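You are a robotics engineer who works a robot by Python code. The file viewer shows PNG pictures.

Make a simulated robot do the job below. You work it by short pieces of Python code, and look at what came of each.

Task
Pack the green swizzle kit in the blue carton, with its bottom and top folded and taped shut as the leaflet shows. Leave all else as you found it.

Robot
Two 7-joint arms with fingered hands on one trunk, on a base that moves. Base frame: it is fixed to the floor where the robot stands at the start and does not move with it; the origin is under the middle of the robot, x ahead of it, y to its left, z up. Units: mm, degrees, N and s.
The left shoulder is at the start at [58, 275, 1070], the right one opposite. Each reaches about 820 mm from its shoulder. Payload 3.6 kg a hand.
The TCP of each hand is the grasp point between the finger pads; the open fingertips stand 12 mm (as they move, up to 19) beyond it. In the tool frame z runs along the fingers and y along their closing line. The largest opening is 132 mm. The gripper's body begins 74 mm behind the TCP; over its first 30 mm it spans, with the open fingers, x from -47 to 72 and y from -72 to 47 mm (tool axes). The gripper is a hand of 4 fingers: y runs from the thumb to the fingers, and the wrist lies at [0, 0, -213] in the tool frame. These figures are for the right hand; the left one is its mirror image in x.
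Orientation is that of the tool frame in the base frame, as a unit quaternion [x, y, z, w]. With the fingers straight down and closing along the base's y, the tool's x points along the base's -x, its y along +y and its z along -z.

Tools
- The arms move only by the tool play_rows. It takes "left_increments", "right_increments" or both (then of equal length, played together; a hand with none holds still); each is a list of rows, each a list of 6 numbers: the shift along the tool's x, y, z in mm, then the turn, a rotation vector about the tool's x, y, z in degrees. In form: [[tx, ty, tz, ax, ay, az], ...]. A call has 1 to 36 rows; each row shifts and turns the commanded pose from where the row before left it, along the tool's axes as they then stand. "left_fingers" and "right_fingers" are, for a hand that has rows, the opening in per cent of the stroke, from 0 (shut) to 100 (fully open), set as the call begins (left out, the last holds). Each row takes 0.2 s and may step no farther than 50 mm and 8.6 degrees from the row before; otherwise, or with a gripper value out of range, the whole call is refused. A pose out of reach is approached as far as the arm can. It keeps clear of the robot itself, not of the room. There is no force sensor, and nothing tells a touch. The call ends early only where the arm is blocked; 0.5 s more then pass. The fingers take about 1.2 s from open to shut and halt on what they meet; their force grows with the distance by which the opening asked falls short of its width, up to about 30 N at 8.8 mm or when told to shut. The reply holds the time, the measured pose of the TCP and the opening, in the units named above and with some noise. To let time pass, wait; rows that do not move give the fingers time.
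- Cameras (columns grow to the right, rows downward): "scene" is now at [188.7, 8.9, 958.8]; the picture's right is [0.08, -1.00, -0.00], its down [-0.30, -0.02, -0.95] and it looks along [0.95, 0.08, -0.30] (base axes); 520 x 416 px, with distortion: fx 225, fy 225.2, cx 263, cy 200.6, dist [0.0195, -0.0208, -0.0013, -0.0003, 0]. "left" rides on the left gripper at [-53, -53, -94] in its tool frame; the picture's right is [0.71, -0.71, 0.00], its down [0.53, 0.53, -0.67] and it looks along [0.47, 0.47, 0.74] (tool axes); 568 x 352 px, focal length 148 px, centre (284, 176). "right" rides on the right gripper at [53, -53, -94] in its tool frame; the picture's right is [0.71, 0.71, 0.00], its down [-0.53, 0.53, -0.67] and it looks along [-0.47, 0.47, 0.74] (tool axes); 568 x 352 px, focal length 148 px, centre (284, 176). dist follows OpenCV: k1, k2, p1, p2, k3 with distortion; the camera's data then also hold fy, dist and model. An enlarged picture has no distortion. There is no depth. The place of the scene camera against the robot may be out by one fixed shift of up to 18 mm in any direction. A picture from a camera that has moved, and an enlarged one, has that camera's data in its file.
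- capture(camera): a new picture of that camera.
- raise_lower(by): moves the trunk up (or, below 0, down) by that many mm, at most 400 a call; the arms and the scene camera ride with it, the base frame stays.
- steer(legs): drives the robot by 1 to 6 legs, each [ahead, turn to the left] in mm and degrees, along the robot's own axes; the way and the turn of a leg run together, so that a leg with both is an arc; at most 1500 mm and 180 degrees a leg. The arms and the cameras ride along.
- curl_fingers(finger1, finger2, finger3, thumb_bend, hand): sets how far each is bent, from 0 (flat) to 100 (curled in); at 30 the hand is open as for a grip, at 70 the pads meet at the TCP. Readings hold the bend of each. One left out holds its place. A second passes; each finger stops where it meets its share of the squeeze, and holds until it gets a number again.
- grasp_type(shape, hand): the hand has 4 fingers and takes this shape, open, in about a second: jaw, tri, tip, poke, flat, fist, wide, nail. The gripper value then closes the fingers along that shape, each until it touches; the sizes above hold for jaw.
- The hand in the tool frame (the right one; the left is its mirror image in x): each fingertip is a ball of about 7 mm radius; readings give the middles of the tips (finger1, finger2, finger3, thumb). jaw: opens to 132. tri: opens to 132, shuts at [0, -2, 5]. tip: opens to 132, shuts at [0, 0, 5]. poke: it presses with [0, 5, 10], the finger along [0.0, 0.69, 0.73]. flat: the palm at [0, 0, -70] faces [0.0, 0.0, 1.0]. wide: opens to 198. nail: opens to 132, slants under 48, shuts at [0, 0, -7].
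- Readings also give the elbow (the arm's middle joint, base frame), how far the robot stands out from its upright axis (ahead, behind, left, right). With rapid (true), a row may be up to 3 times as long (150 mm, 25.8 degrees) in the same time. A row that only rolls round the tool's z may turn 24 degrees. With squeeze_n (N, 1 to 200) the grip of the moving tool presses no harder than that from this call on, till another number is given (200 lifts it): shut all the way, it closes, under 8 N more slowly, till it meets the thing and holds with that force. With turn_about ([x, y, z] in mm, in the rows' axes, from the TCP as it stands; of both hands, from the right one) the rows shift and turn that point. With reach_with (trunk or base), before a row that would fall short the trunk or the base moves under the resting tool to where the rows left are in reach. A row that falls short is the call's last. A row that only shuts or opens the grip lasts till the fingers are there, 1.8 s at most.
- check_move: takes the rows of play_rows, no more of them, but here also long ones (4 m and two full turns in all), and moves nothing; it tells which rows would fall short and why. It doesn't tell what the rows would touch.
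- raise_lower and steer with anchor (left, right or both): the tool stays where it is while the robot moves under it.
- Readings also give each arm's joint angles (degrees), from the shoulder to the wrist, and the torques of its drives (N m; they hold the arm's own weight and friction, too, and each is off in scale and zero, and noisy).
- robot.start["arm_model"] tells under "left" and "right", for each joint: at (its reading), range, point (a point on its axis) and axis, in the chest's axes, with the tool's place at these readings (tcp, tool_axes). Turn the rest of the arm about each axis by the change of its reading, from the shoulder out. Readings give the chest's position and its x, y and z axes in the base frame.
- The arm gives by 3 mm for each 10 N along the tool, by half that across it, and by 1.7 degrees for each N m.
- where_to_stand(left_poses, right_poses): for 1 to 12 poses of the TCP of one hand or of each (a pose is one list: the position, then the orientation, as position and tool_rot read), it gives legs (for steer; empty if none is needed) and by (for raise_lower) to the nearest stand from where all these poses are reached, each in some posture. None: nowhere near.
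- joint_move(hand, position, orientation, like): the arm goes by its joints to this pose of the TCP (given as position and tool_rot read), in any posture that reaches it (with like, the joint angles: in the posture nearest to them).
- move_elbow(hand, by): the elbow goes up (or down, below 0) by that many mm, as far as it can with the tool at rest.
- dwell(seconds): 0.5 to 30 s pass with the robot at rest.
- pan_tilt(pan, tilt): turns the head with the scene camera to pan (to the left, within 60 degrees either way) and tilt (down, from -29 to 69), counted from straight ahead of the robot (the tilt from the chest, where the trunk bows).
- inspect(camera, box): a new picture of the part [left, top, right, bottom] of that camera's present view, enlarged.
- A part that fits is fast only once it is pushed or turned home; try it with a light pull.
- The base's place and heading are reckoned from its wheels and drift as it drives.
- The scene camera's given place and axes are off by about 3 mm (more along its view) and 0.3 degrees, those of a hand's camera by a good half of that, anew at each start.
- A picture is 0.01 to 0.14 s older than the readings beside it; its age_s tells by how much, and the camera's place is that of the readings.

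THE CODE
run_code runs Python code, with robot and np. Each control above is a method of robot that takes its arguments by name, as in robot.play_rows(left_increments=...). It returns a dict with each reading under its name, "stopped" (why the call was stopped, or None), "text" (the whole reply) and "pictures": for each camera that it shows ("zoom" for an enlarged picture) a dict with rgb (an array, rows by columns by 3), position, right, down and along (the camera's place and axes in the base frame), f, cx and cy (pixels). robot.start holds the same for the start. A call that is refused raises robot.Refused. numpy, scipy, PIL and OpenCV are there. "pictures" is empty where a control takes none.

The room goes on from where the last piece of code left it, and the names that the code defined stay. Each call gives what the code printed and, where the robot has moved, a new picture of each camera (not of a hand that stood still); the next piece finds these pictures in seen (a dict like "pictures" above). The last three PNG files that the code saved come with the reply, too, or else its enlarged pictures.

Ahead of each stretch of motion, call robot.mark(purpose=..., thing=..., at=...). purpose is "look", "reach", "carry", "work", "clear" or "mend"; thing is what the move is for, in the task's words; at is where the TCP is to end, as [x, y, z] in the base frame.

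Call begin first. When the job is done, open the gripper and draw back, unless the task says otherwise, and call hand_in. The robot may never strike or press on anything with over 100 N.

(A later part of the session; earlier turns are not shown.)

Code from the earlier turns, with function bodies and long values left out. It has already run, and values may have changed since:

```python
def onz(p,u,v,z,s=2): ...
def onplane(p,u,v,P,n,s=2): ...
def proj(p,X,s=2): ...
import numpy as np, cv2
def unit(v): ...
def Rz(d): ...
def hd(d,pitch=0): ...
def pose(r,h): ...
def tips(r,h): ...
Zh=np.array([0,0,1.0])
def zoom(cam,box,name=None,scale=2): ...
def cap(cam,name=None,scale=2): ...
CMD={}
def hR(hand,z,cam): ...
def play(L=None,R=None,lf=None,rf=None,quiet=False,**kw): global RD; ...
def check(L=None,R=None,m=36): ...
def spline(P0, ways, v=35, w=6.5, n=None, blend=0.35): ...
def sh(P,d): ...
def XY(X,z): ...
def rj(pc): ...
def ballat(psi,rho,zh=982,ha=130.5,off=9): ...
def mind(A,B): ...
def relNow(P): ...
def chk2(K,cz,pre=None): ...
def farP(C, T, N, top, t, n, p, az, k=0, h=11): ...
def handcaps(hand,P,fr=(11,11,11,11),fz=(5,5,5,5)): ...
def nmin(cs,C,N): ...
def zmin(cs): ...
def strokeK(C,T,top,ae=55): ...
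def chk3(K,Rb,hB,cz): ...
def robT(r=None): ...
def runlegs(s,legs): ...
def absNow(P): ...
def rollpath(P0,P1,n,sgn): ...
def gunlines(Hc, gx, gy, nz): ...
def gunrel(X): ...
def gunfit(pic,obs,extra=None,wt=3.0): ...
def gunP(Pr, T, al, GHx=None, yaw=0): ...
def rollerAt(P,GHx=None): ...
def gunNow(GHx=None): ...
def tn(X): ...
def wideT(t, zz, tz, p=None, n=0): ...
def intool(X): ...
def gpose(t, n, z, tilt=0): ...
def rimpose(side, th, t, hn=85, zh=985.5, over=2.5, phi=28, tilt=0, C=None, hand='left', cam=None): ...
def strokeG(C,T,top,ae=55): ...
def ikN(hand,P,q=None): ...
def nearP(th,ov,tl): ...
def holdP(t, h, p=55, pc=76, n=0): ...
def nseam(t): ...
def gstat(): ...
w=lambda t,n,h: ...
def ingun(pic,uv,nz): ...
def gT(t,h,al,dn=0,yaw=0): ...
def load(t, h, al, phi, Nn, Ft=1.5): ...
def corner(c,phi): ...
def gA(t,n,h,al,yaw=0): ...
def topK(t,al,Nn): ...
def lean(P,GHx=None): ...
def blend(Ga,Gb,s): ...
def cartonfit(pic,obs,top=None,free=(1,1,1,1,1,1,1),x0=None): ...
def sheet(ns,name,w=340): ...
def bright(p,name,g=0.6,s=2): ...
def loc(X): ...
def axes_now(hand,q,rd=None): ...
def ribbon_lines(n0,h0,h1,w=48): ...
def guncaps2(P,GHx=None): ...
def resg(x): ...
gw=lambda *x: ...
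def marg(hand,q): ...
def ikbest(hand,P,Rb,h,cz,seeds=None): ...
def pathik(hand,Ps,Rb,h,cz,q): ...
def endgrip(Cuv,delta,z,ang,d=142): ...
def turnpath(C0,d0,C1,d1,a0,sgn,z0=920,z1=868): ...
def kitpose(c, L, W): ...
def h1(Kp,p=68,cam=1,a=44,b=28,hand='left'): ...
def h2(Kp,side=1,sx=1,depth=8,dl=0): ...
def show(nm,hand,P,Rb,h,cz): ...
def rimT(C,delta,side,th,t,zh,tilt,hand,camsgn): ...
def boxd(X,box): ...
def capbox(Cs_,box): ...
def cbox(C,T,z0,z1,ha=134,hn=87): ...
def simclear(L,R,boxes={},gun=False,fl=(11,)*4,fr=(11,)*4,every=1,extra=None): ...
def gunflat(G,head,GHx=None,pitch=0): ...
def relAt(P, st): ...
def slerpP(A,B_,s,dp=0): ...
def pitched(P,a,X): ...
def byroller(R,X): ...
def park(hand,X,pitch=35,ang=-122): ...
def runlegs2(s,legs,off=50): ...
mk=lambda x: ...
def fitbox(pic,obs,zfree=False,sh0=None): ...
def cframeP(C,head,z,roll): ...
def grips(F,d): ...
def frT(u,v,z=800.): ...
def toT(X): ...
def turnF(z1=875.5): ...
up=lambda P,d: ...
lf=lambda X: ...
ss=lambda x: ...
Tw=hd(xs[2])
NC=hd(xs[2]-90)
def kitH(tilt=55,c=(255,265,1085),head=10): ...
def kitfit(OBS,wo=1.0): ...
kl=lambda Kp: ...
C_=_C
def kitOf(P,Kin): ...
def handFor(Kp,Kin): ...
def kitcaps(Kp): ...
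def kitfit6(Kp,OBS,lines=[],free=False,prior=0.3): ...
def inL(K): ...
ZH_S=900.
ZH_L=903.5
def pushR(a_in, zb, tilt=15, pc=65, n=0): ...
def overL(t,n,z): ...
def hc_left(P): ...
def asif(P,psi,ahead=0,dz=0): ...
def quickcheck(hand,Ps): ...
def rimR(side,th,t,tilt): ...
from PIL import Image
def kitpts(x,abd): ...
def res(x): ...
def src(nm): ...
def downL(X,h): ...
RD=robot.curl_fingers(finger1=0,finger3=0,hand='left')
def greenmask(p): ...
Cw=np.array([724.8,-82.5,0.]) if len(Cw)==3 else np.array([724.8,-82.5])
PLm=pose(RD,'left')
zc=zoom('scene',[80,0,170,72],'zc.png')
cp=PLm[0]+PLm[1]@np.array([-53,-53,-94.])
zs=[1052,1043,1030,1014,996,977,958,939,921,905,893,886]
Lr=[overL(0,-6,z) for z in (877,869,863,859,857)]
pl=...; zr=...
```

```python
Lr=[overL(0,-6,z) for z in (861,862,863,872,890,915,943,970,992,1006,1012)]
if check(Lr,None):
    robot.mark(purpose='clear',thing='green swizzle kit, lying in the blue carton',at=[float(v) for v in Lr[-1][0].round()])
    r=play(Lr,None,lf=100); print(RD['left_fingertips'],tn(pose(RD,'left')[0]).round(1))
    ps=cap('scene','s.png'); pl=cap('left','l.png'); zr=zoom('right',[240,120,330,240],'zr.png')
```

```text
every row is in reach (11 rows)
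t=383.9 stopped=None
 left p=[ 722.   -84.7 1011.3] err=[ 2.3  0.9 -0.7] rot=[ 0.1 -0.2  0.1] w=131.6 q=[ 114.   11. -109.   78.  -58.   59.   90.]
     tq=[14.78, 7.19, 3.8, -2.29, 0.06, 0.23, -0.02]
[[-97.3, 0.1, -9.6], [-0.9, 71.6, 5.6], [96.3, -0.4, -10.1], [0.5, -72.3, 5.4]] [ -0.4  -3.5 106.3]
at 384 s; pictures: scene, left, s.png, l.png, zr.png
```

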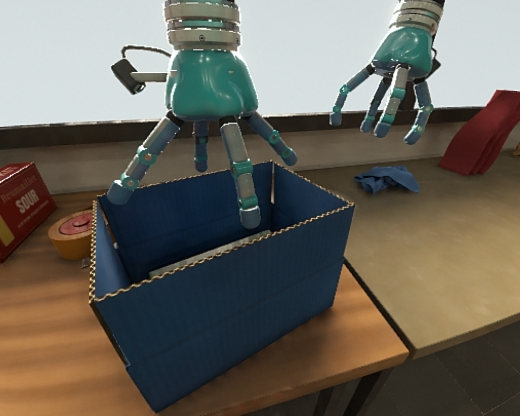

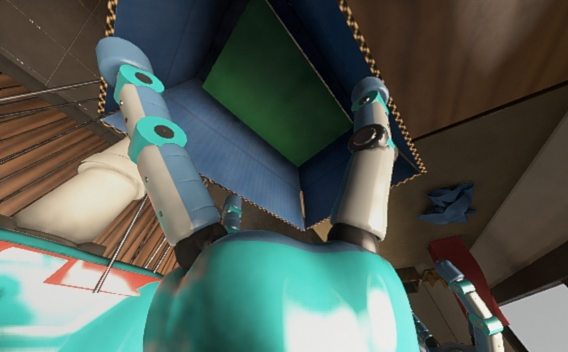

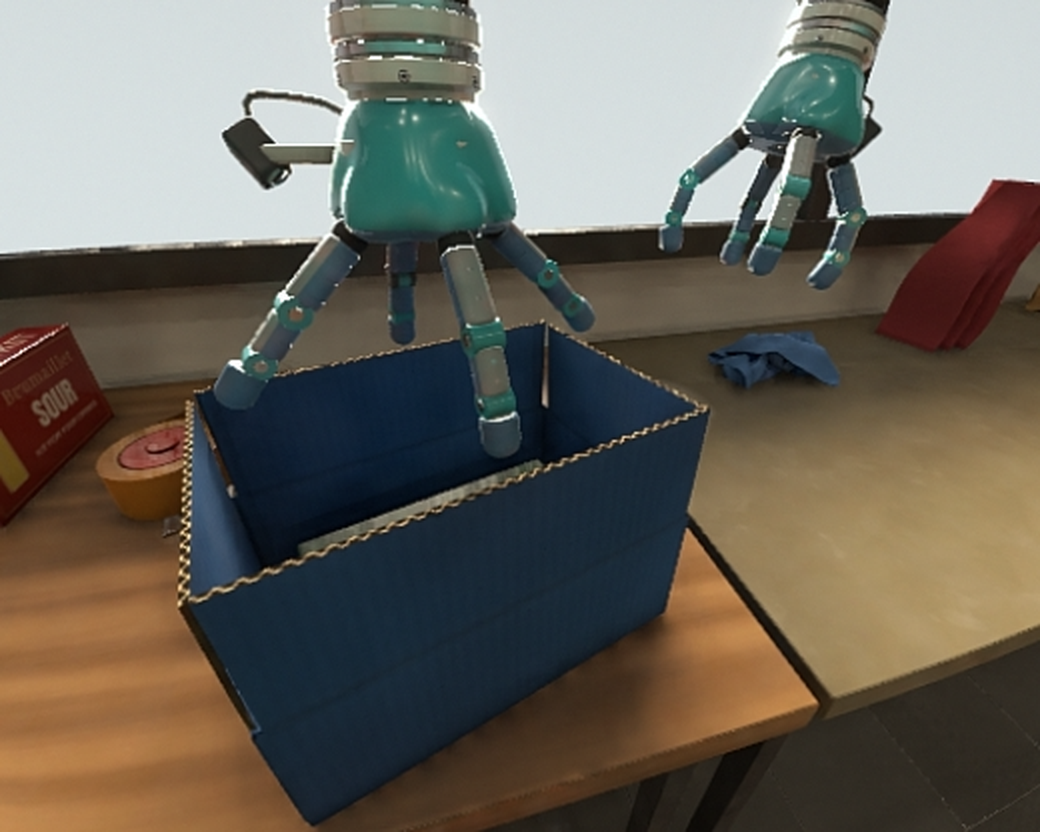

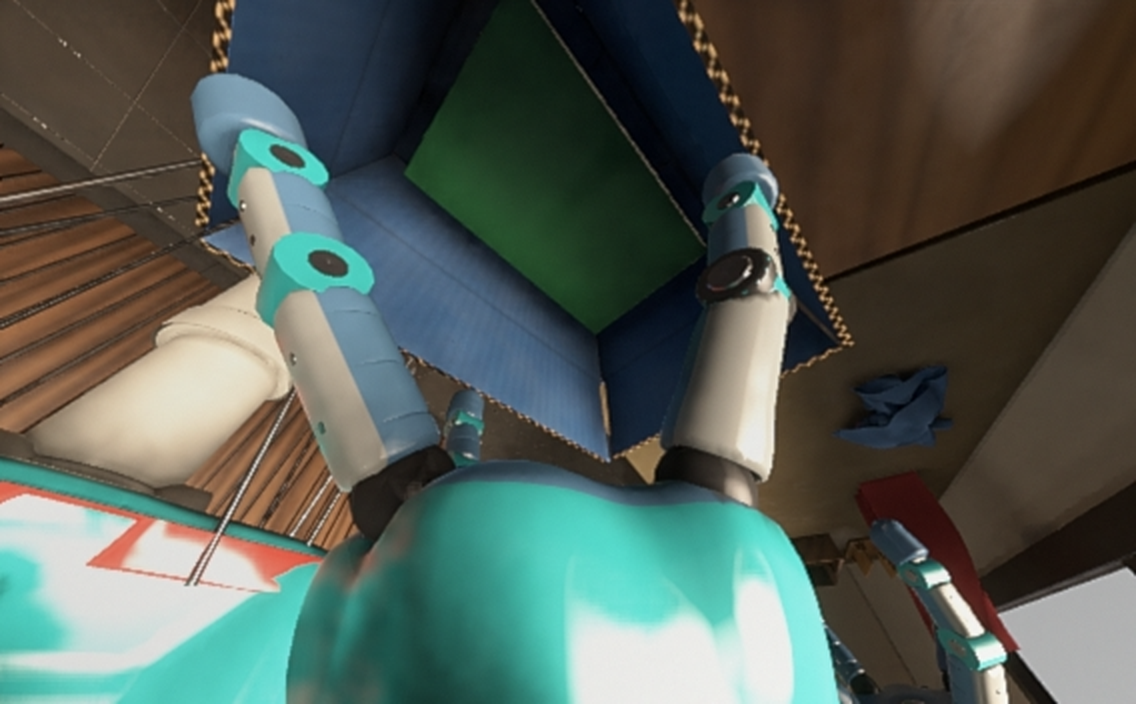

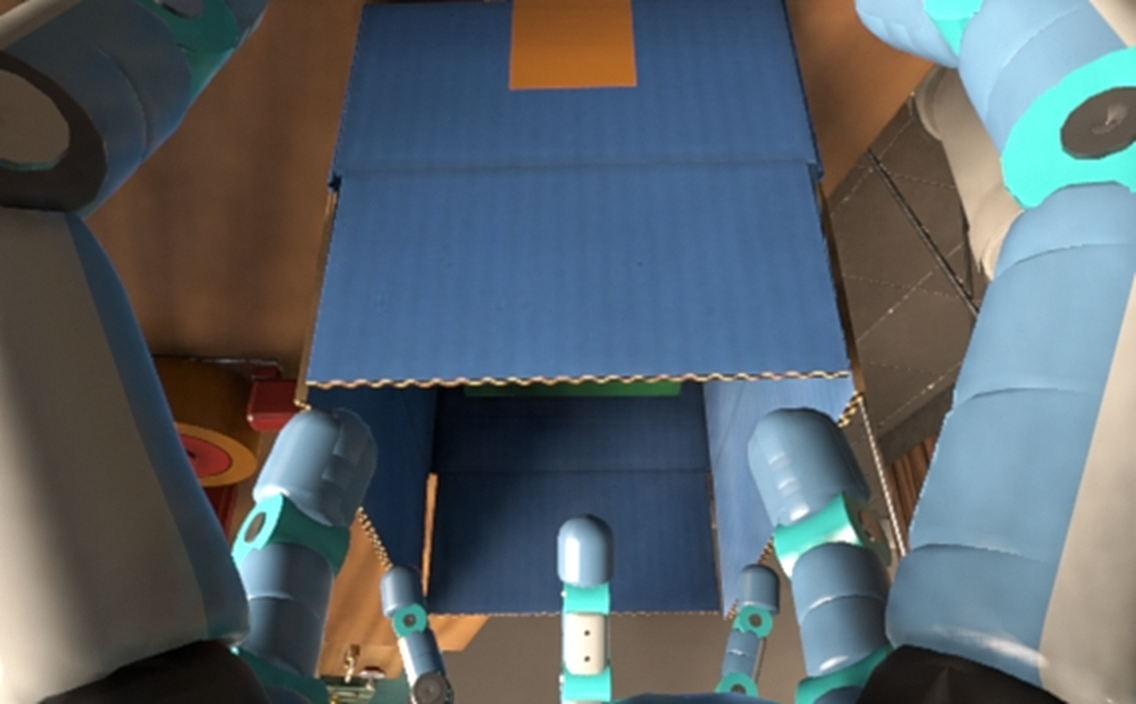

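```python
def multi(items,name):
    ims=[]; ps_=[]
    for cam,box in items:
        p=zoom(cam,box); ps_.append(p); im=Image.fromarray(np.asarray(p['rgb']).astype(np.uint8)); ims.append(im)
    W=sum(i.width for i in ims[:2]); H=max(i.height for i in ims)
    out=Image.new('RGB',(W,H*((len(ims)+1)//2)))
    for k,i in enumerate(ims): out.paste(i,((k%2)*ims[0].width,(k//2)*H))
    out.save(name); return ps_
q=multi([('right',[228,163,268,193]),('right',[302,160,342,190]),('right',[245,195,285,230]),('right',[290,195,330,230])],'m1.png')
q2=multi([('scene',[65,280,125,328]),('scene',[325,183,385,231]),('scene',[70,180,130,228]),('scene',[245,150,305,198])],'m2.png')
q3=multi([('left',[80,90,140,140]),('left',[275,185,335,240]),('left',[390,140,450,190])],'m3.png')
```

```text
at 384 s; pictures: m1.png, m2.png, m3.png
```

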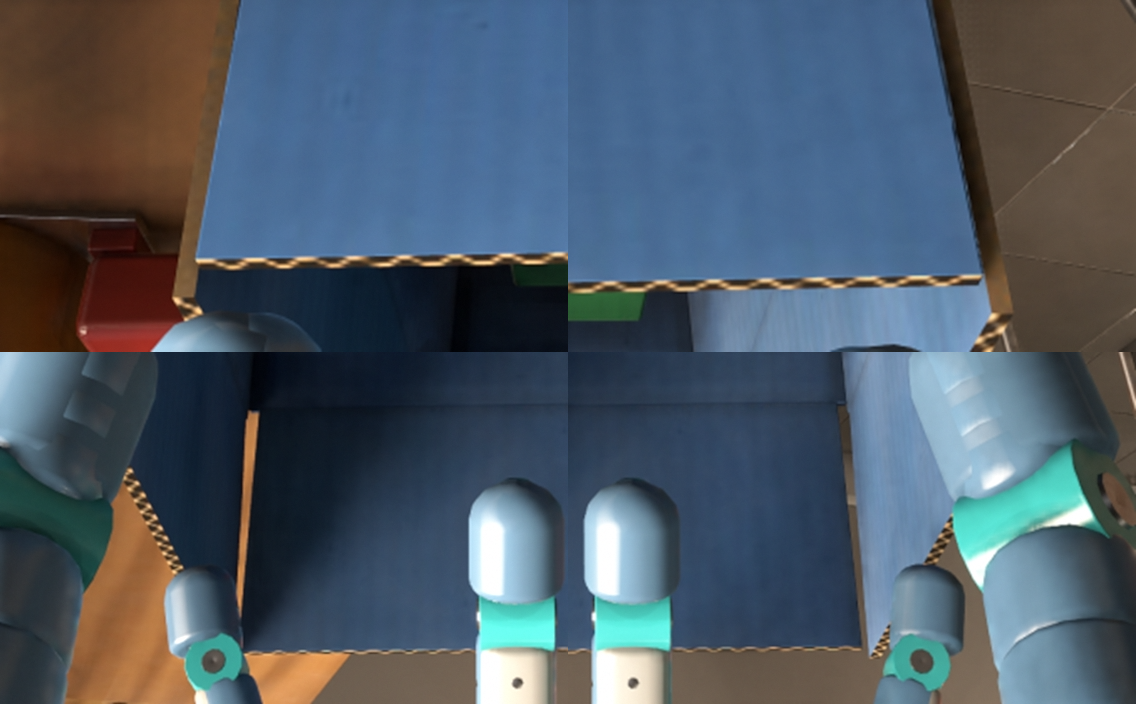

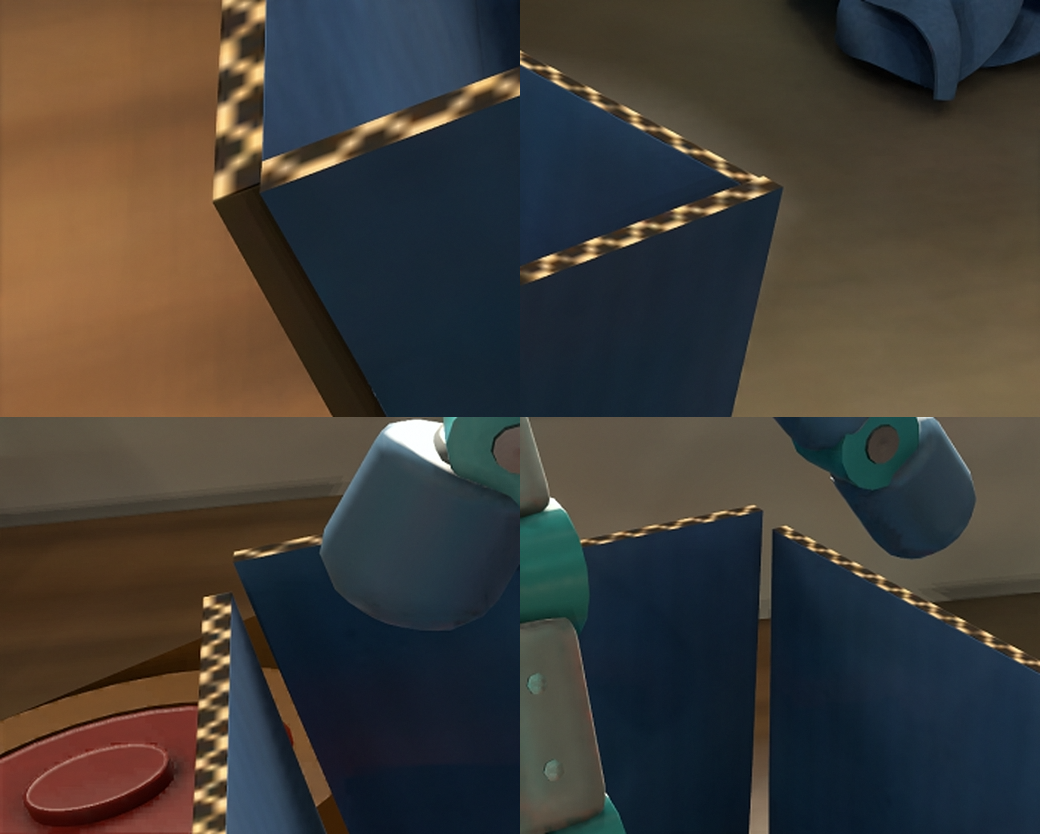

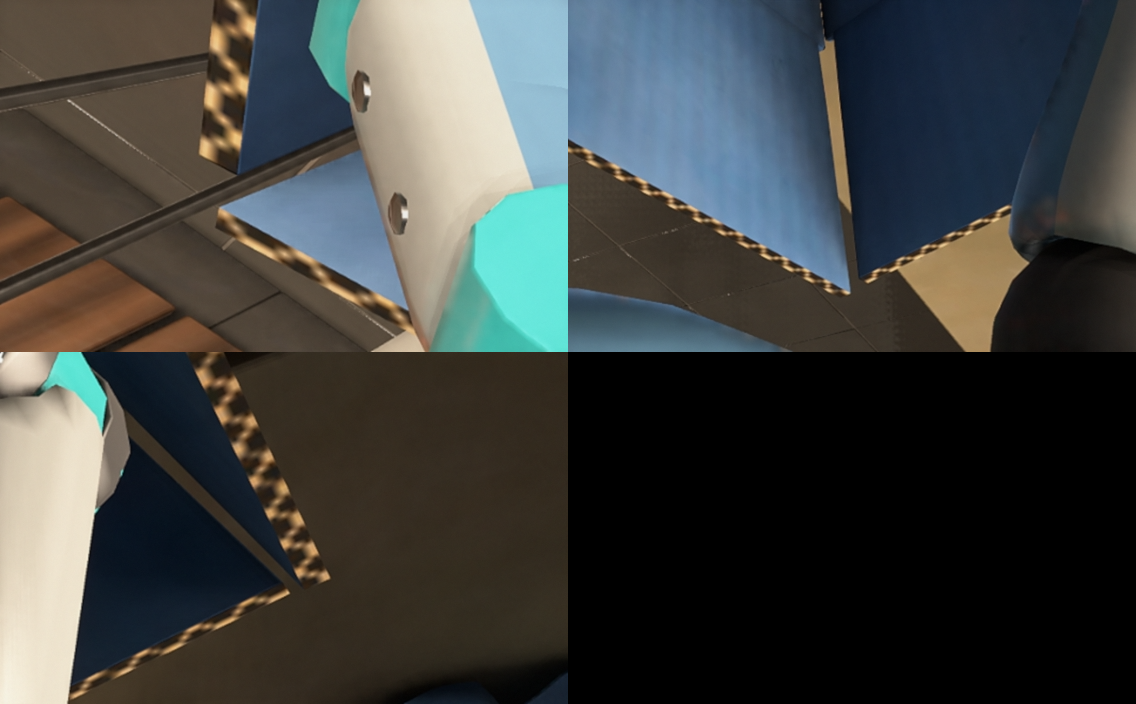

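```python
for nm in ['handcaps','mind','capbox','ikN']: src(nm)
Cw=Cw-3.5*NC; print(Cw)
def pushB(a,z,n,tilt):
    zt=-np.cos(np.radians(tilt))*Zh+np.sin(np.radians(tilt))*Tw
    return (XY(Cw-a*Tw+n*NC,z)-5*zt,hR('right',zt,-Tw))
def rB(ps,n=28): 
    s=min(1,max(0,ps/90)); return pushB(*ballat(ps,62,zh=ZH_S,off=13.5-2.5*s),n,36-10*s)
NL=-20
def lF(ps,rho=60):
    a,z=ballat(ps,rho,zh=ZH_S); return overL(a-73,NL,z+5)
Rr=spline(CMD['right'],[pushB(170,985,22,32),rB(-5)],n=7)+[rB(p) for p in (4,13,23,34,45,56,67,78,88,96,100,102,102,102)]
Lr=spline(CMD['left'],[overL(62,-16,1008),overL(73,NL,990),lF(-5)],n=8)+[lF(p) for p in (0,6,14,23,33,44,55,66,77,87,95,101,104)]
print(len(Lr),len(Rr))
def flapbox(kind,side,th):
    a=np.radians(th)
    if kind=='s': d=-side*Tw*np.sin(a)+Zh*np.cos(a); h=XY(Cw+side*130.5*Tw,ZH_S); w=NC; hw=81.5
    else: d=-side*NC*np.sin(a)+Zh*np.cos(a); h=XY(Cw+side*85*NC,ZH_L); w=Tw; hw=129
    return (h+42.5*d,np.array([d,w,np.cross(d,w)]).T,np.array([42.5,hw,1.5]))
simclear(Lr,Rr,{'far':flapbox('l',1,0),'near':flapbox('l',-1,0),'rwall':(XY(Cw-132*Tw,850),np.array([Tw,NC,Zh]).T,np.array([2,86,51.])),'kit':cbox(Cw,Tw,799,862,103,64)},fl=(73,11,73,11),fr=(11,)*4)
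print([mind(handcaps('left',a,(73,11,73,11)),handcaps('right',b,(11,)*4))[0] for a,b in zip(Lr,Rr)])
print(check(Lr,Rr))
```

```text
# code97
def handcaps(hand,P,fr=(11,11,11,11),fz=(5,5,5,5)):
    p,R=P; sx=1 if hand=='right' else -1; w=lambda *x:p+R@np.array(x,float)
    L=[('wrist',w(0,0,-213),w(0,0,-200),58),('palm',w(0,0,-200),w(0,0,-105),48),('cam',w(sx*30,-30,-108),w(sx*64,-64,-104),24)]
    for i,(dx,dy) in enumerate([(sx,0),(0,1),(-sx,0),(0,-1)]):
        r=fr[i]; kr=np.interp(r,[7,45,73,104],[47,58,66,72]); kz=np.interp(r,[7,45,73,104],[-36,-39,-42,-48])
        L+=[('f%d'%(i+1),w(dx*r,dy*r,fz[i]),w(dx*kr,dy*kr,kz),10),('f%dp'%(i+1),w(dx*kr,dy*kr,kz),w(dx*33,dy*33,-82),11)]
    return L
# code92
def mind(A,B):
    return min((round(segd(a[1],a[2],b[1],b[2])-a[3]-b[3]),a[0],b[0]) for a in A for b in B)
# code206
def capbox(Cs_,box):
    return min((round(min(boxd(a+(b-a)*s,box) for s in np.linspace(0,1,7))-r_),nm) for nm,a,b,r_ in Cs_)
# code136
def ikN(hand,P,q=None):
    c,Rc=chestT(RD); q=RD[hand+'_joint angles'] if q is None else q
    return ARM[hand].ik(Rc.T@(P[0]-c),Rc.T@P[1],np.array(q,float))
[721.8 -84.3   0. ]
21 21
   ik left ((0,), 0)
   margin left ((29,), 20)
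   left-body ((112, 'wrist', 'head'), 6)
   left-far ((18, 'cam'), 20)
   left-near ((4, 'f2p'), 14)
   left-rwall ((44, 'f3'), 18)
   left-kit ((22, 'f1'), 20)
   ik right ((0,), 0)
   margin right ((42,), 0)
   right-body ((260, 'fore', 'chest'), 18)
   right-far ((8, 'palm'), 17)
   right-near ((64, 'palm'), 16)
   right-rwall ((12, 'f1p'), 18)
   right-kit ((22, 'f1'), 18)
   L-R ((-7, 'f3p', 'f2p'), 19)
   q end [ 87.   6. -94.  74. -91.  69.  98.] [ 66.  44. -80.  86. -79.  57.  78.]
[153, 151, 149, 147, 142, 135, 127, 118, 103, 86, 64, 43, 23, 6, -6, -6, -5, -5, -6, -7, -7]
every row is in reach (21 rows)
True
at 384 s; pictures: scene
```

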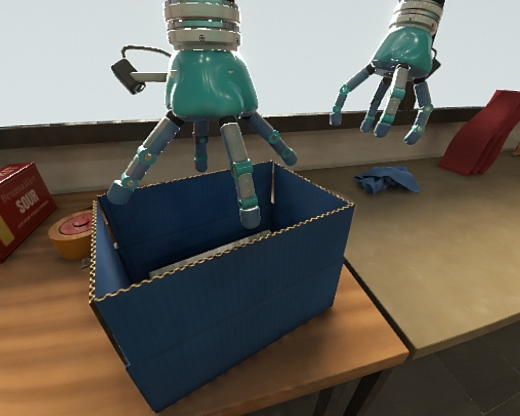

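```python
def rB(ps,n=33,rho=52): 
    s=min(1,max(0,ps/90)); return pushB(*ballat(ps,rho,zh=ZH_S,off=13.5-1.5*s),n,40)
NL=-20; YW=-9
def oL(t,n,z,yw=None):
    P=overL(t,n,z); return (P[0],Rz(YW if yw is None else yw)@P[1])
def lF(ps,rho=60):
    a,z=ballat(ps,rho,zh=ZH_S); return oL(a-72,NL,z+5)
P=lF(90); print([tn(P[0]+P[1]@np.array(v)).round() for v in ([-73,0,5],[73,0,5])])
Rr=spline(CMD['right'],[pushB(175,980,26,36),rB(-6)],n=7)+[rB(p) for p in (4,14,25,37,49,61,72,81,87,89,89,89,89)]
Lr=spline(CMD['left'],[oL(62,-16,1008,-5),oL(73,NL,990),lF(-5)],n=8)+[lF(p) for p in (0,6,14,23,33,44,55,66,76,84,89,91)]
print(len(Lr),len(Rr))
BX={'far':flapbox('l',1,0),'near':flapbox('l',-1,0),'rwall':(XY(Cw-132*Tw,850),np.array([Tw,NC,Zh]).T,np.array([2,86,51.])),'kit':cbox(Cw,Tw,799,862,103,64)}
simclear(Lr,Rr,BX,fl=(73,11,73,11),fr=(11,)*4)
print([mind(handcaps('left',a,(73,11,73,11)),handcaps('right',b,(11,)*4))[0] for a,b in zip(Lr,Rr)])
print([capbox(handcaps('right',b,(11,)*4),flapbox('s',-1,0))[0] for b in Rr[:8]],[capbox(handcaps('left',b,(73,11,73,11)),flapbox('s',1,0)) for b in Lr[:9]])
print(check(Lr,Rr))
```

```text
[array([71., -9.,  4.]), array([-74., -31.,   4.])]
20 20
   ik left ((0,), 0)
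   margin left ((30,), 19)
   left-body ((112, 'wrist', 'head'), 6)
   left-far ((18, 'cam'), 19)
   left-near ((5, 'f2p'), 13)
   left-rwall ((47, 'f3'), 18)
   left-kit ((36, 'f1'), 19)
   ik right ((0,), 0)
   margin right ((42,), 0)
   right-body ((268, 'fore', 'chest'), 15)
   right-far ((5, 'f3p'), 12)
   right-near ((71, 'f2p'), 12)
   right-rwall ((10, 'f1'), 16)
   right-kit ((36, 'f1'), 16)
   L-R ((11, 'f3p', 'f2p'), 17)
   q end [ 88.   7. -94.  75. -89.  69.  90.] [ 62.  47. -75.  81. -62.  56.  60.]
[154, 153, 153, 150, 147, 141, 134, 126, 112, 97, 79, 61, 44, 29, 20, 15, 12, 11, 11, 12]
[105, 86, 66, 48, 31, 15, 1, -8] [(37, 'f1'), (25, 'f1'), (15, 'f1'), (7, 'f1'), (1, 'f1'), (0, 'f1'), (1, 'f1'), (-1, 'f1'), (-6, 'f1')]
every row is in reach (20 rows)
True
at 384 s; pictures: scene
```

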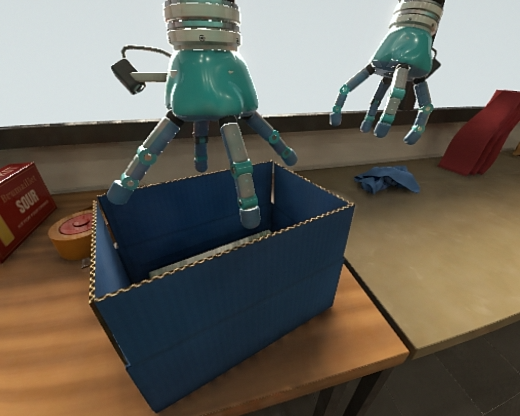

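```python
for nm,uv,z in (('left rim',(226,2),985),('left rim near end',(203,226),985),('near rim left end',(205,242),988.5),('near rim right end',(606,459),988.5),('right rim near',(613,458),985),('right rim far',(838,347),985),('far rim right end',(846,344),988.5),('far rim',(684,4),988.5)):
    print(nm,tn(onz(C_(pl),*uv,z)).round(1))
for nm,uv,z in (('right rim far',(307,384),985),('right rim near',(849,376),985),('left rim far',(427,614),985),('left rim near',(720,612),985),('far rim r',(299,405),988.5),('near rim r',(858,396),988.5),('bottom hinge far',(336,178),900),('hinge near',(812,162),900)):
    print('R',nm,tn(onz(C_(zr),*uv,z)).round(1))
for nm,uv in (('kit',(404,173)),('kit',(596,335)),('kit',(706,250))): print(nm,tn(onz(C_(pl),*uv,861)).round(1))
```

```text
left rim [129.7  -2.8  80. ]
left rim near end [127.  -81.8  80. ]
near rim left end [123.5 -85.5  83.5]
near rim right end [-122.2  -84.9   83.5]
right rim near [-130.3  -83.9   80. ]
right rim far [-124.6   78.    80. ]
far rim right end [-120.1   80.7   83.5]
far rim [43.2 82.1 83.5]
R right rim far [-128.8   83.3   80. ]
R right rim near [-133.7  -82.    80. ]
R left rim far [129.8  79.9  80. ]
R left rim near [125.9 -82.4  80. ]
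R far rim r [-121.7   86.9   83.5]
R near rim r [-127.5  -85.9   83.5]
R bottom hinge far [-129.2   86.3   -5. ]
R hinge near [-137.4  -83.3   -5. ]
kit [104.  -66.8 -44. ]
kit [-105.7  -68.7  -44. ]
kit [-102.9   58.5  -44. ]
at 384 s; pictures: none, as the robot has not moved
```

```python
Rr=spline(CMD['right'],[pushB(178,980,26,36),rB(-6)],n=7)+[rB(p) for p in (4,14,25,37,49,61,72,81,87,89,89,89,89)]
Lr=spline(CMD['left'],[oL(68,-16,1012,-6),oL(76,NL,995),lF(-6)],n=8)+[lF(p) for p in (0,6,14,23,33,44,55,66,76,84,89,91)]
print([capbox(handcaps('left',b,(73,11,73,11)),flapbox('s',1,0))[0] for b in Lr[:9]])
robot.mark(purpose='work',thing='short top flaps of the blue carton',at=[float(v) for v in Lr[-1][0].round()])
RD=robot.curl_fingers(finger1=30,finger2=68,finger3=30,thumb_bend=68,hand='left'); print(RD['left_fingertips'])
r=play(Lr[:12],Rr[:12],rf=0)
print(np.array([tn(x) for x in tips(RD,'left')]).round(1),np.array([tn(x) for x in tips(RD,'right')]).round(1))
ps=cap('scene','s.png'); pl=cap('left','l.png'); pr=cap('right','r.png')
```

```text
[37, 25, 15, 10, 5, 4, 3, 0, -6]
[[-72.9, 0.5, 4.6], [0.0, 21.6, 7.7], [74.8, -0.6, 5.2], [-0.4, -10.7, 5.8]]
t=388.0 stopped=None
 left p=[682.  -56.6 962.5] err=[-0.2  1.1 -1.2] rot=[0.1 0.1 0.1] w=60.1 q=[ 111.   15. -113.   91.  -66.   50.   89.]
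     tq=[14.91, 5.89, 5.25, -2.53, 0.01, -0.92, 0.03]
 right p=[ 802.6 -153.2  948.4] err=[-0.8  1.8  0.9] rot=[ 0.3  0.1 -0.1] w=20.7 q=[ 66.  51. -78.  83. -56.  57.  58.]
     tq=[11.25, 5.61, 4.39, 0.45, 0.11, -0.22, 0.02]
[[117.8  -8.   52.2]
 [ 46.  -30.5  52.5]
 [-29.6 -30.6  52.2]
 [ 43.5 -10.1  52.4]] [[-106.2   20.4   30.8]
 [ -89.4   21.9   47.5]
 [ -88.2   45.3   47.4]
 [-106.7   46.1   31. ]]
at 389 s; pictures: scene, right, left, s.png, l.png, r.png
```

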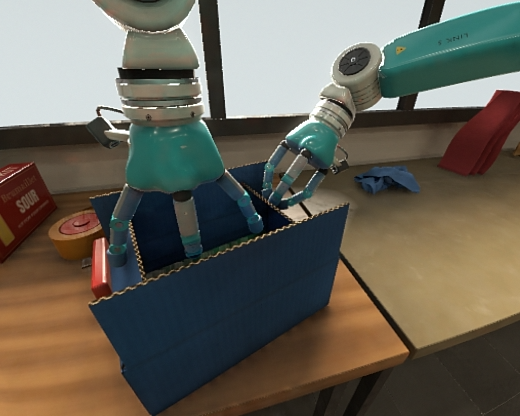

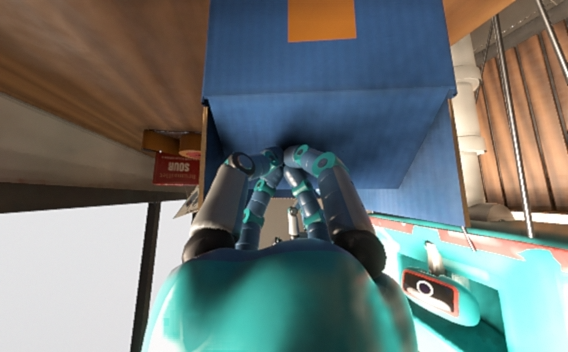

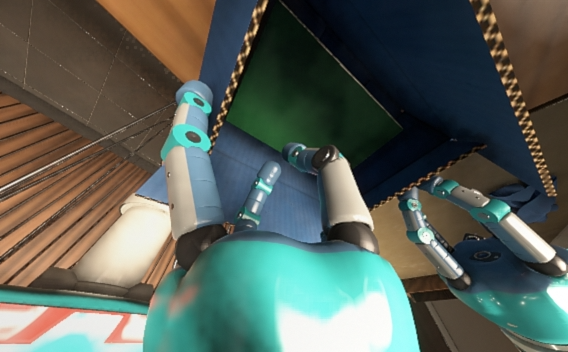

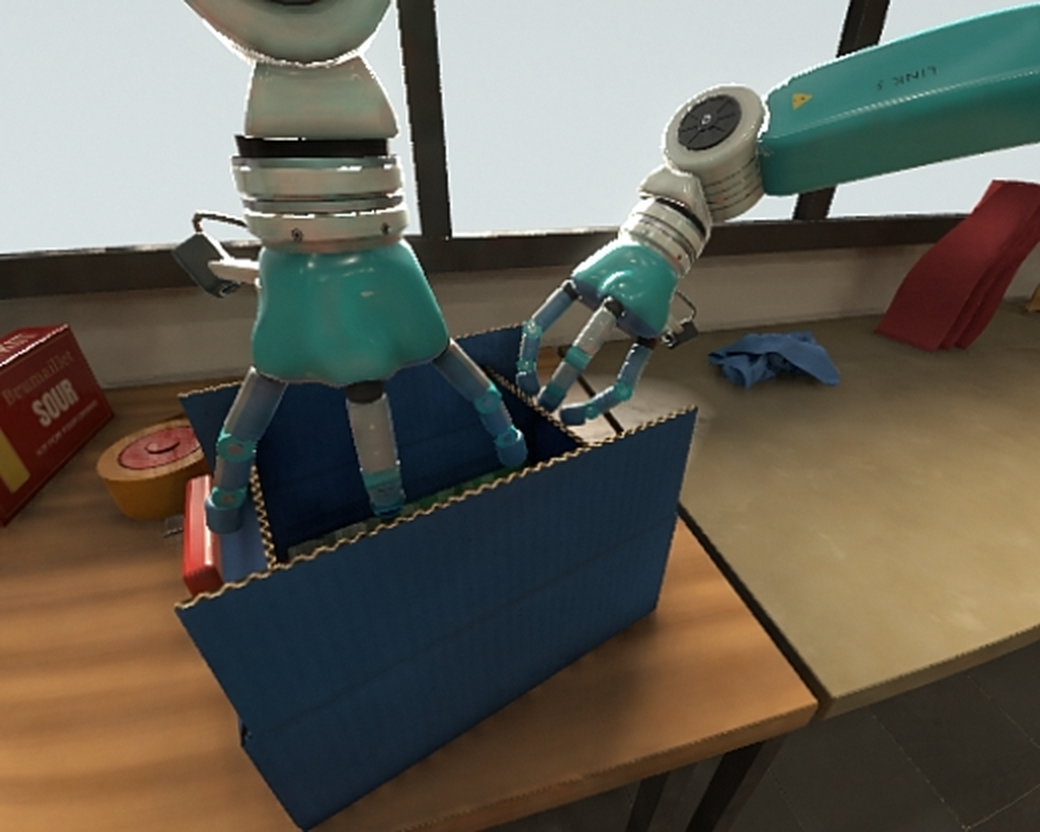

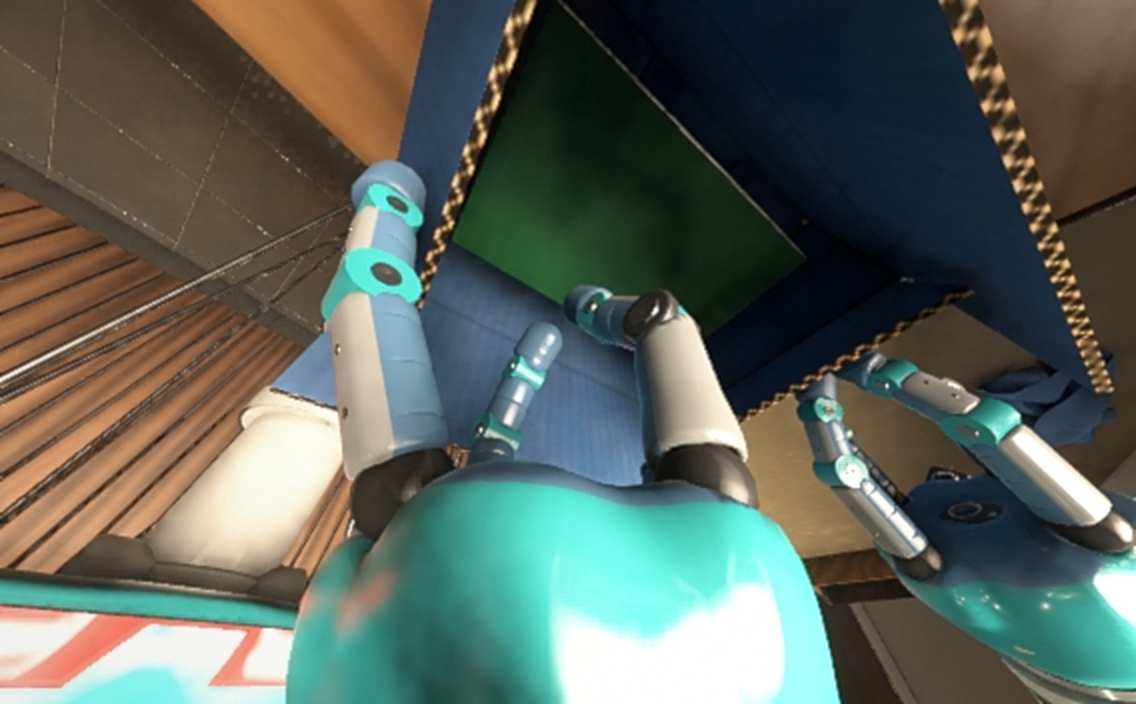

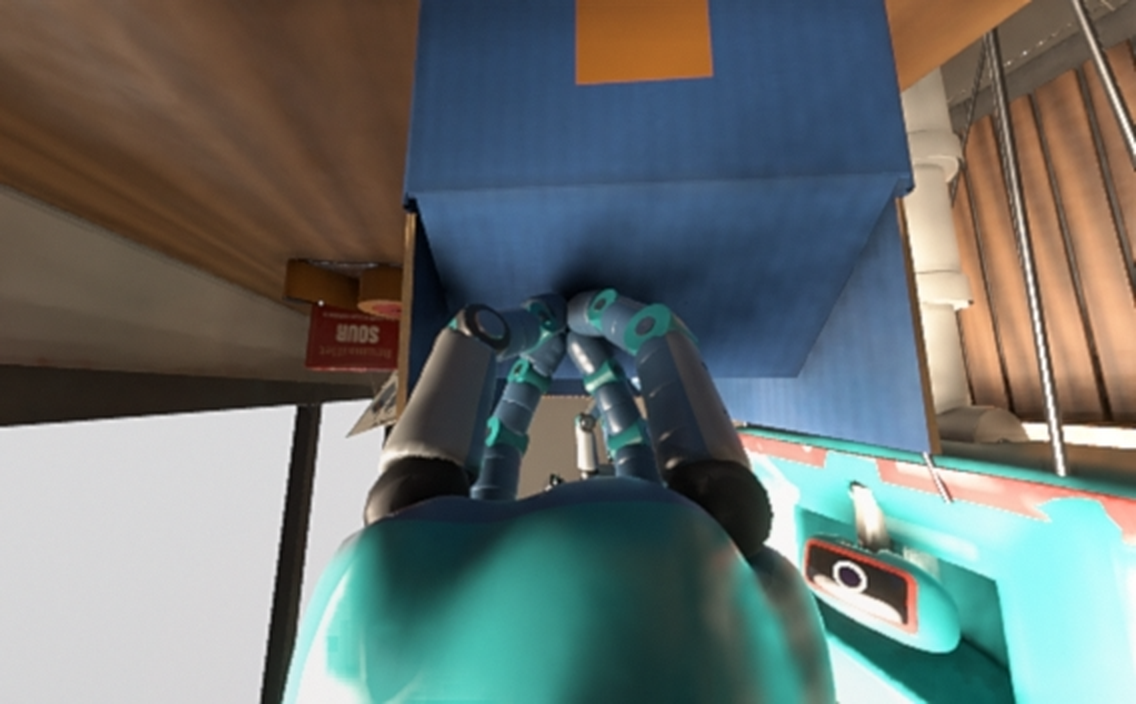

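```python
for nm,uv,z in (('near rim left end',(272,389),988.5),('far rim right end',(1104,392),988.5),('far rim',(958,4),988.5)):
    print(nm,tn(onz(C_(pl),*uv,z)).round(1))
for nm,uv,z in (('hinge far',(412,192),900),('hinge near',(897,176),900),('near rim r',(934,452),988.5),('far rim r',(403,418),988.5)):
    print('R',nm,tn(onz(C_(pr),*uv,z)).round(1))
x=fitbox(ps,[((132,-86,799),(303,830)),((-132,-86,799),(655,608)),((126,-85,988),(176,607)),((-126,-85,988),(697,407)),((126,85,988),(180,396))],zfree=True)
print(tn(np.array([x[0],x[1],0])))
```

```text
near rim left end [128.  -88.3  83.5]
far rim right end [-114.2   85.8   83.5]
far rim [46.5 81.9 83.5]
R hinge far [-124.7   88.5   -5. ]
R hinge near [-133.2  -73.5   -5. ]
R near rim r [-122.1  -84.8   83.5]
R far rim r [ -6.1 150.4  83.5]
centre [723.9 -75.2] table [140.1 216.8] T head 122.4 (table 104.7) shear 1.8 dz -0.9 res [-1.  2.  1.  1.  1. -1. -2.  0.  0. -1.]
[   6.7    6.5 -905. ]
at 389 s; pictures: none, as the robot has not moved
```

```python
def setcarton(C,h):
    global Cw,Tw,NC
    Cw=np.array([C[0],C[1],0.]); Tw=hd(h); NC=hd(h-90)
setcarton(Cw+5.5*Tw-0.3*NC,122.1)
def rB(ps,n=33,rho=52): 
    s=min(1,max(0,ps/90)); return pushB(*ballat(ps,rho,zh=ZH_S,off=15),n,40)
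Rr=[rB(p) for p in (60,70,79,85,88,88,88,88,88)]
Lr=[lF(p) for p in (30,40,51,62,73,83,90,94,95)]
BX={'far':flapbox('l',1,0),'near':flapbox('l',-1,0),'rwall':(XY(Cw-132*Tw,850),np.array([Tw,NC,Zh]).T,np.array([2,86,51.])),'kit':cbox(Cw,Tw,799,862,103,64)}
simclear(Lr,Rr,BX,fl=(73,11,74,11),fr=(17,)*4)
if check(Lr,Rr):
    r=play(Lr,Rr)
    print(np.array([tn(x) for x in tips(RD,'left')]).round(1),np.array([tn(x) for x in tips(RD,'right')]).round(1))
    ps=cap('scene','s.png'); pl=cap('left','l.png'); pr=cap('right','r.png')
```

```text
ik left ((0,), 0)
   margin left ((31,), 6)
   left-body ((116, 'fore', 'head'), 7)
   left-far ((15, 'cam'), 7)
   left-near ((5, 'f2p'), 2)
   left-rwall ((45, 'f3'), 7)
   left-kit ((32, 'f1'), 8)
   ik right ((0,), 0)
   margin right ((57,), 0)
   right-body ((267, 'fore', 'chest'), 4)
   right-far ((4, 'f3p'), 1)
   right-near ((70, 'f2p'), 0)
   right-rwall ((13, 'f1'), 4)
   right-kit ((37, 'f1'), 4)
   L-R ((10, 'f3p', 'f2p'), 5)
   q end [ 88.   8. -94.  76. -90.  69.  91.] [ 62.  46. -75.  81. -62.  57.  60.]
every row is in reach (9 rows)
t=390.8 stopped=None
 left p=[704.2 -91.2 912.7] err=[1.4 0.9 4. ] rot=[ 0.2  0.  -0.3] w=56.0 q=[ 104.    4. -114.   76.  -66.   51.   87.]
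     tq=[11.83, 4.4, 2.69, -1.16, 0.17, -0.4, 0.11]
 right p=[ 790.2 -130.6  920.9] err=[-0.2  1.3  0.3] rot=[-0.   0.1 -0. ] w=0.2 q=[ 65.  47. -79.  81. -58.  55.  58.]
     tq=[12.77, 7.89, 5.08, 0.63, 0.22, -0.02, 0.01]
[[ 66.7  -7.1   0.8]
 [ -0.3 -29.2   2.7]
 [-72.9 -29.7   3.5]
 [ -2.9  -8.8   2.6]] [[-81.1  30.3  10. ]
 [-75.3  30.2  14.3]
 [-75.5  37.1  14.1]
 [-79.8  37.4   9.7]]
at 391 s; pictures: scene, right, left, s.png, l.png, r.png
```

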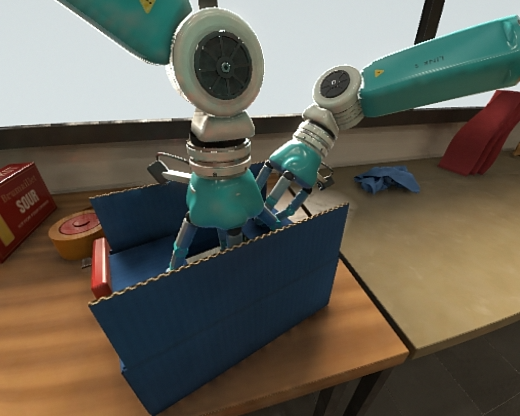

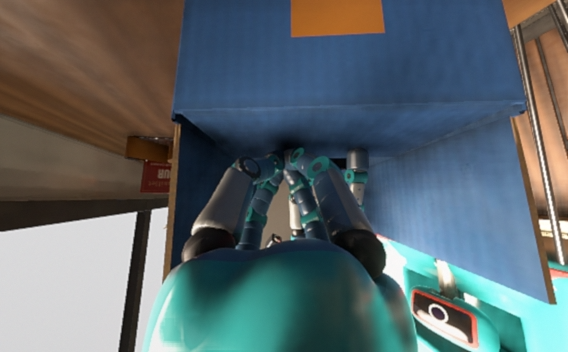

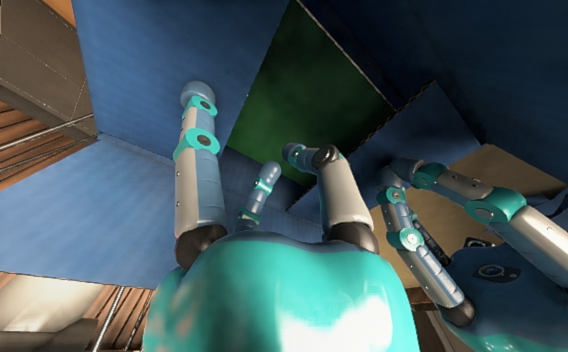

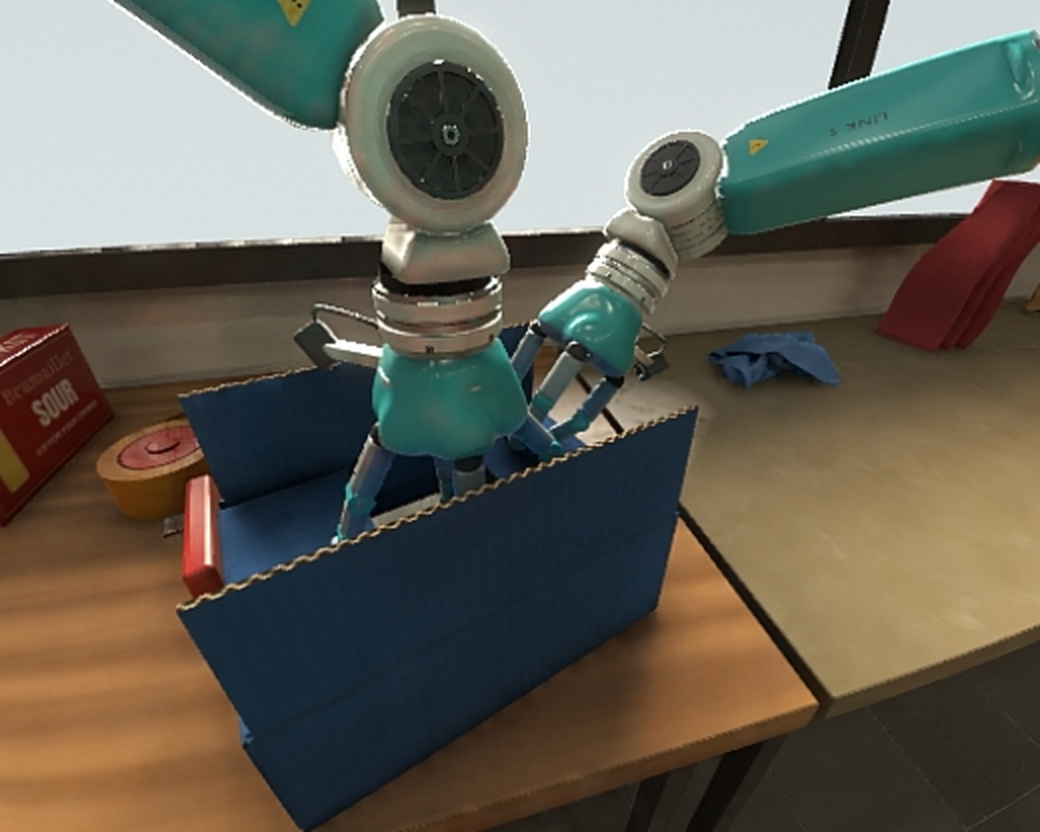

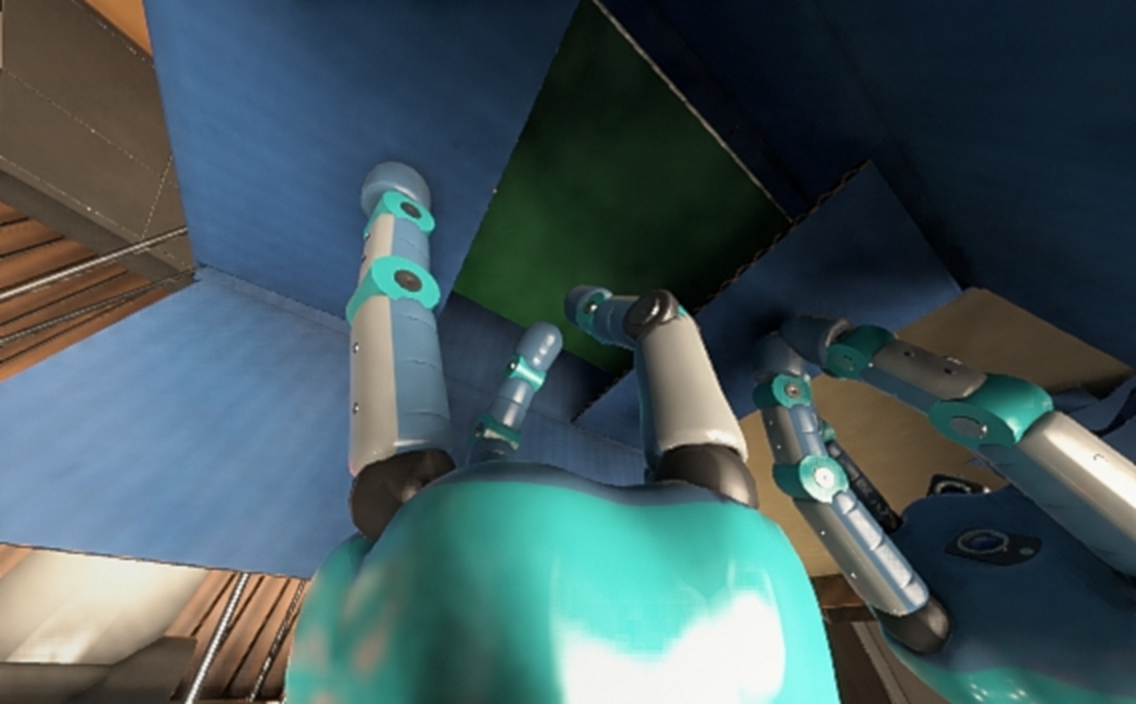

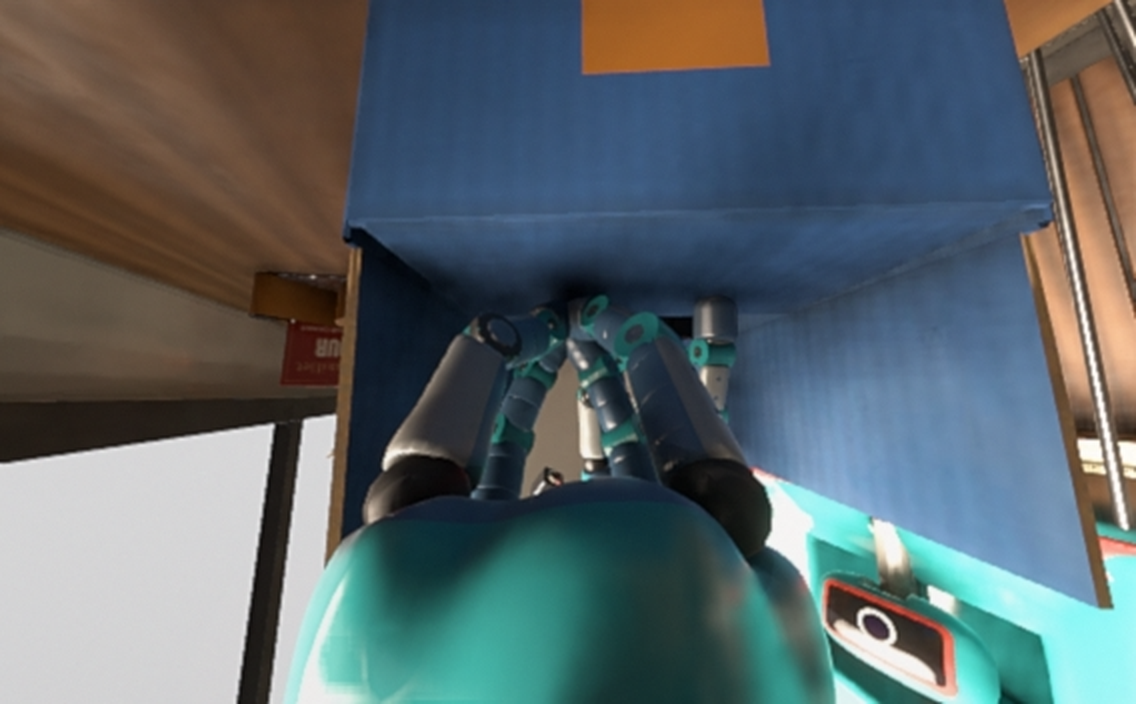

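```python
def lball(side,th,rho,off):
    a=np.radians(th); return side*(85-rho*np.sin(a)+off*np.cos(a)), ZH_L+rho*np.cos(a)+off*np.sin(a)
def bund(t,n,z,ta,tb):
    zt=unit(-Zh+np.tan(np.radians(ta))*Tw-np.tan(np.radians(tb))*NC)
    return (XY(Cw+t*Tw+n*NC,z)-5*zt,hR('right',zt,-Tw))
TR=-92
def farB(th,ta=30,tb=24):
    rho=np.interp(th,[0,45,90],[75,68,63]); off=np.interp(th,[0,45,90],[14,12,10]); n,z=lball(1,th,rho,off); return bund(TR,n,z,ta,tb*np.interp(th,[0,40,90],[1,1,0.6]))
for ta,tb in ((30,24),(35,20),(25,28),(40,25)):
    q=RD['right_joint angles']; s=''
    for th in (-8,0,33,60,90):
        q,e=ikN('right',farB(th,ta,tb),q)[:2]; s+=' [e%d j4 %d j6 %d m%d]'%(e,q[3],q[5],marg('right',q))
    print(ta,tb,s)
hl=handcaps('left',pose(RD,'left'),(70,10,74,11))
for th in (20,28,33,38,42): print(th,capbox(hl,flapbox('l',1,th)),[capbox(handcaps('left',sh(pose(RD,'left'),Zh*d-3*NC),(70,10,74,11)),flapbox('l',1,th))[0] for d in (10,20,30,45)])
```

```text
30 24  [e18 j4 21 j6 97 m17] [e9 j4 21 j6 98 m16] [e0 j4 48 j6 86 m28] [e0 j4 63 j6 77 m37] [e0 j4 71 j6 68 m46]
35 20  [e8 j4 24 j6 93 m21] [e0 j4 25 j6 92 m22] [e0 j4 54 j6 80 m34] [e0 j4 67 j6 72 m42] [e0 j4 73 j6 65 m49]
25 28  [e31 j4 21 j6 101 m13] [e21 j4 21 j6 101 m13] [e0 j4 39 j6 93 m21] [e0 j4 58 j6 81 m33] [e0 j4 69 j6 71 m43]
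40 25  [e21 j4 21 j6 97 m17] [e11 j4 21 j6 97 m17] [e0 j4 45 j6 87 m27] [e0 j4 60 j6 77 m37] [e0 j4 68 j6 68 m46]
20 (9, 'cam') [19, 20, 18, 20]
28 (12, 'f4p') [12, 9, 7, 13]
33 (5, 'f4p') [5, 1, 1, 12]
38 (-2, 'f4p') [-3, -6, 0, 11]
42 (-8, 'f4p') [-7, -8, 0, 10]
at 391 s; pictures: none, as the robot has not moved
```

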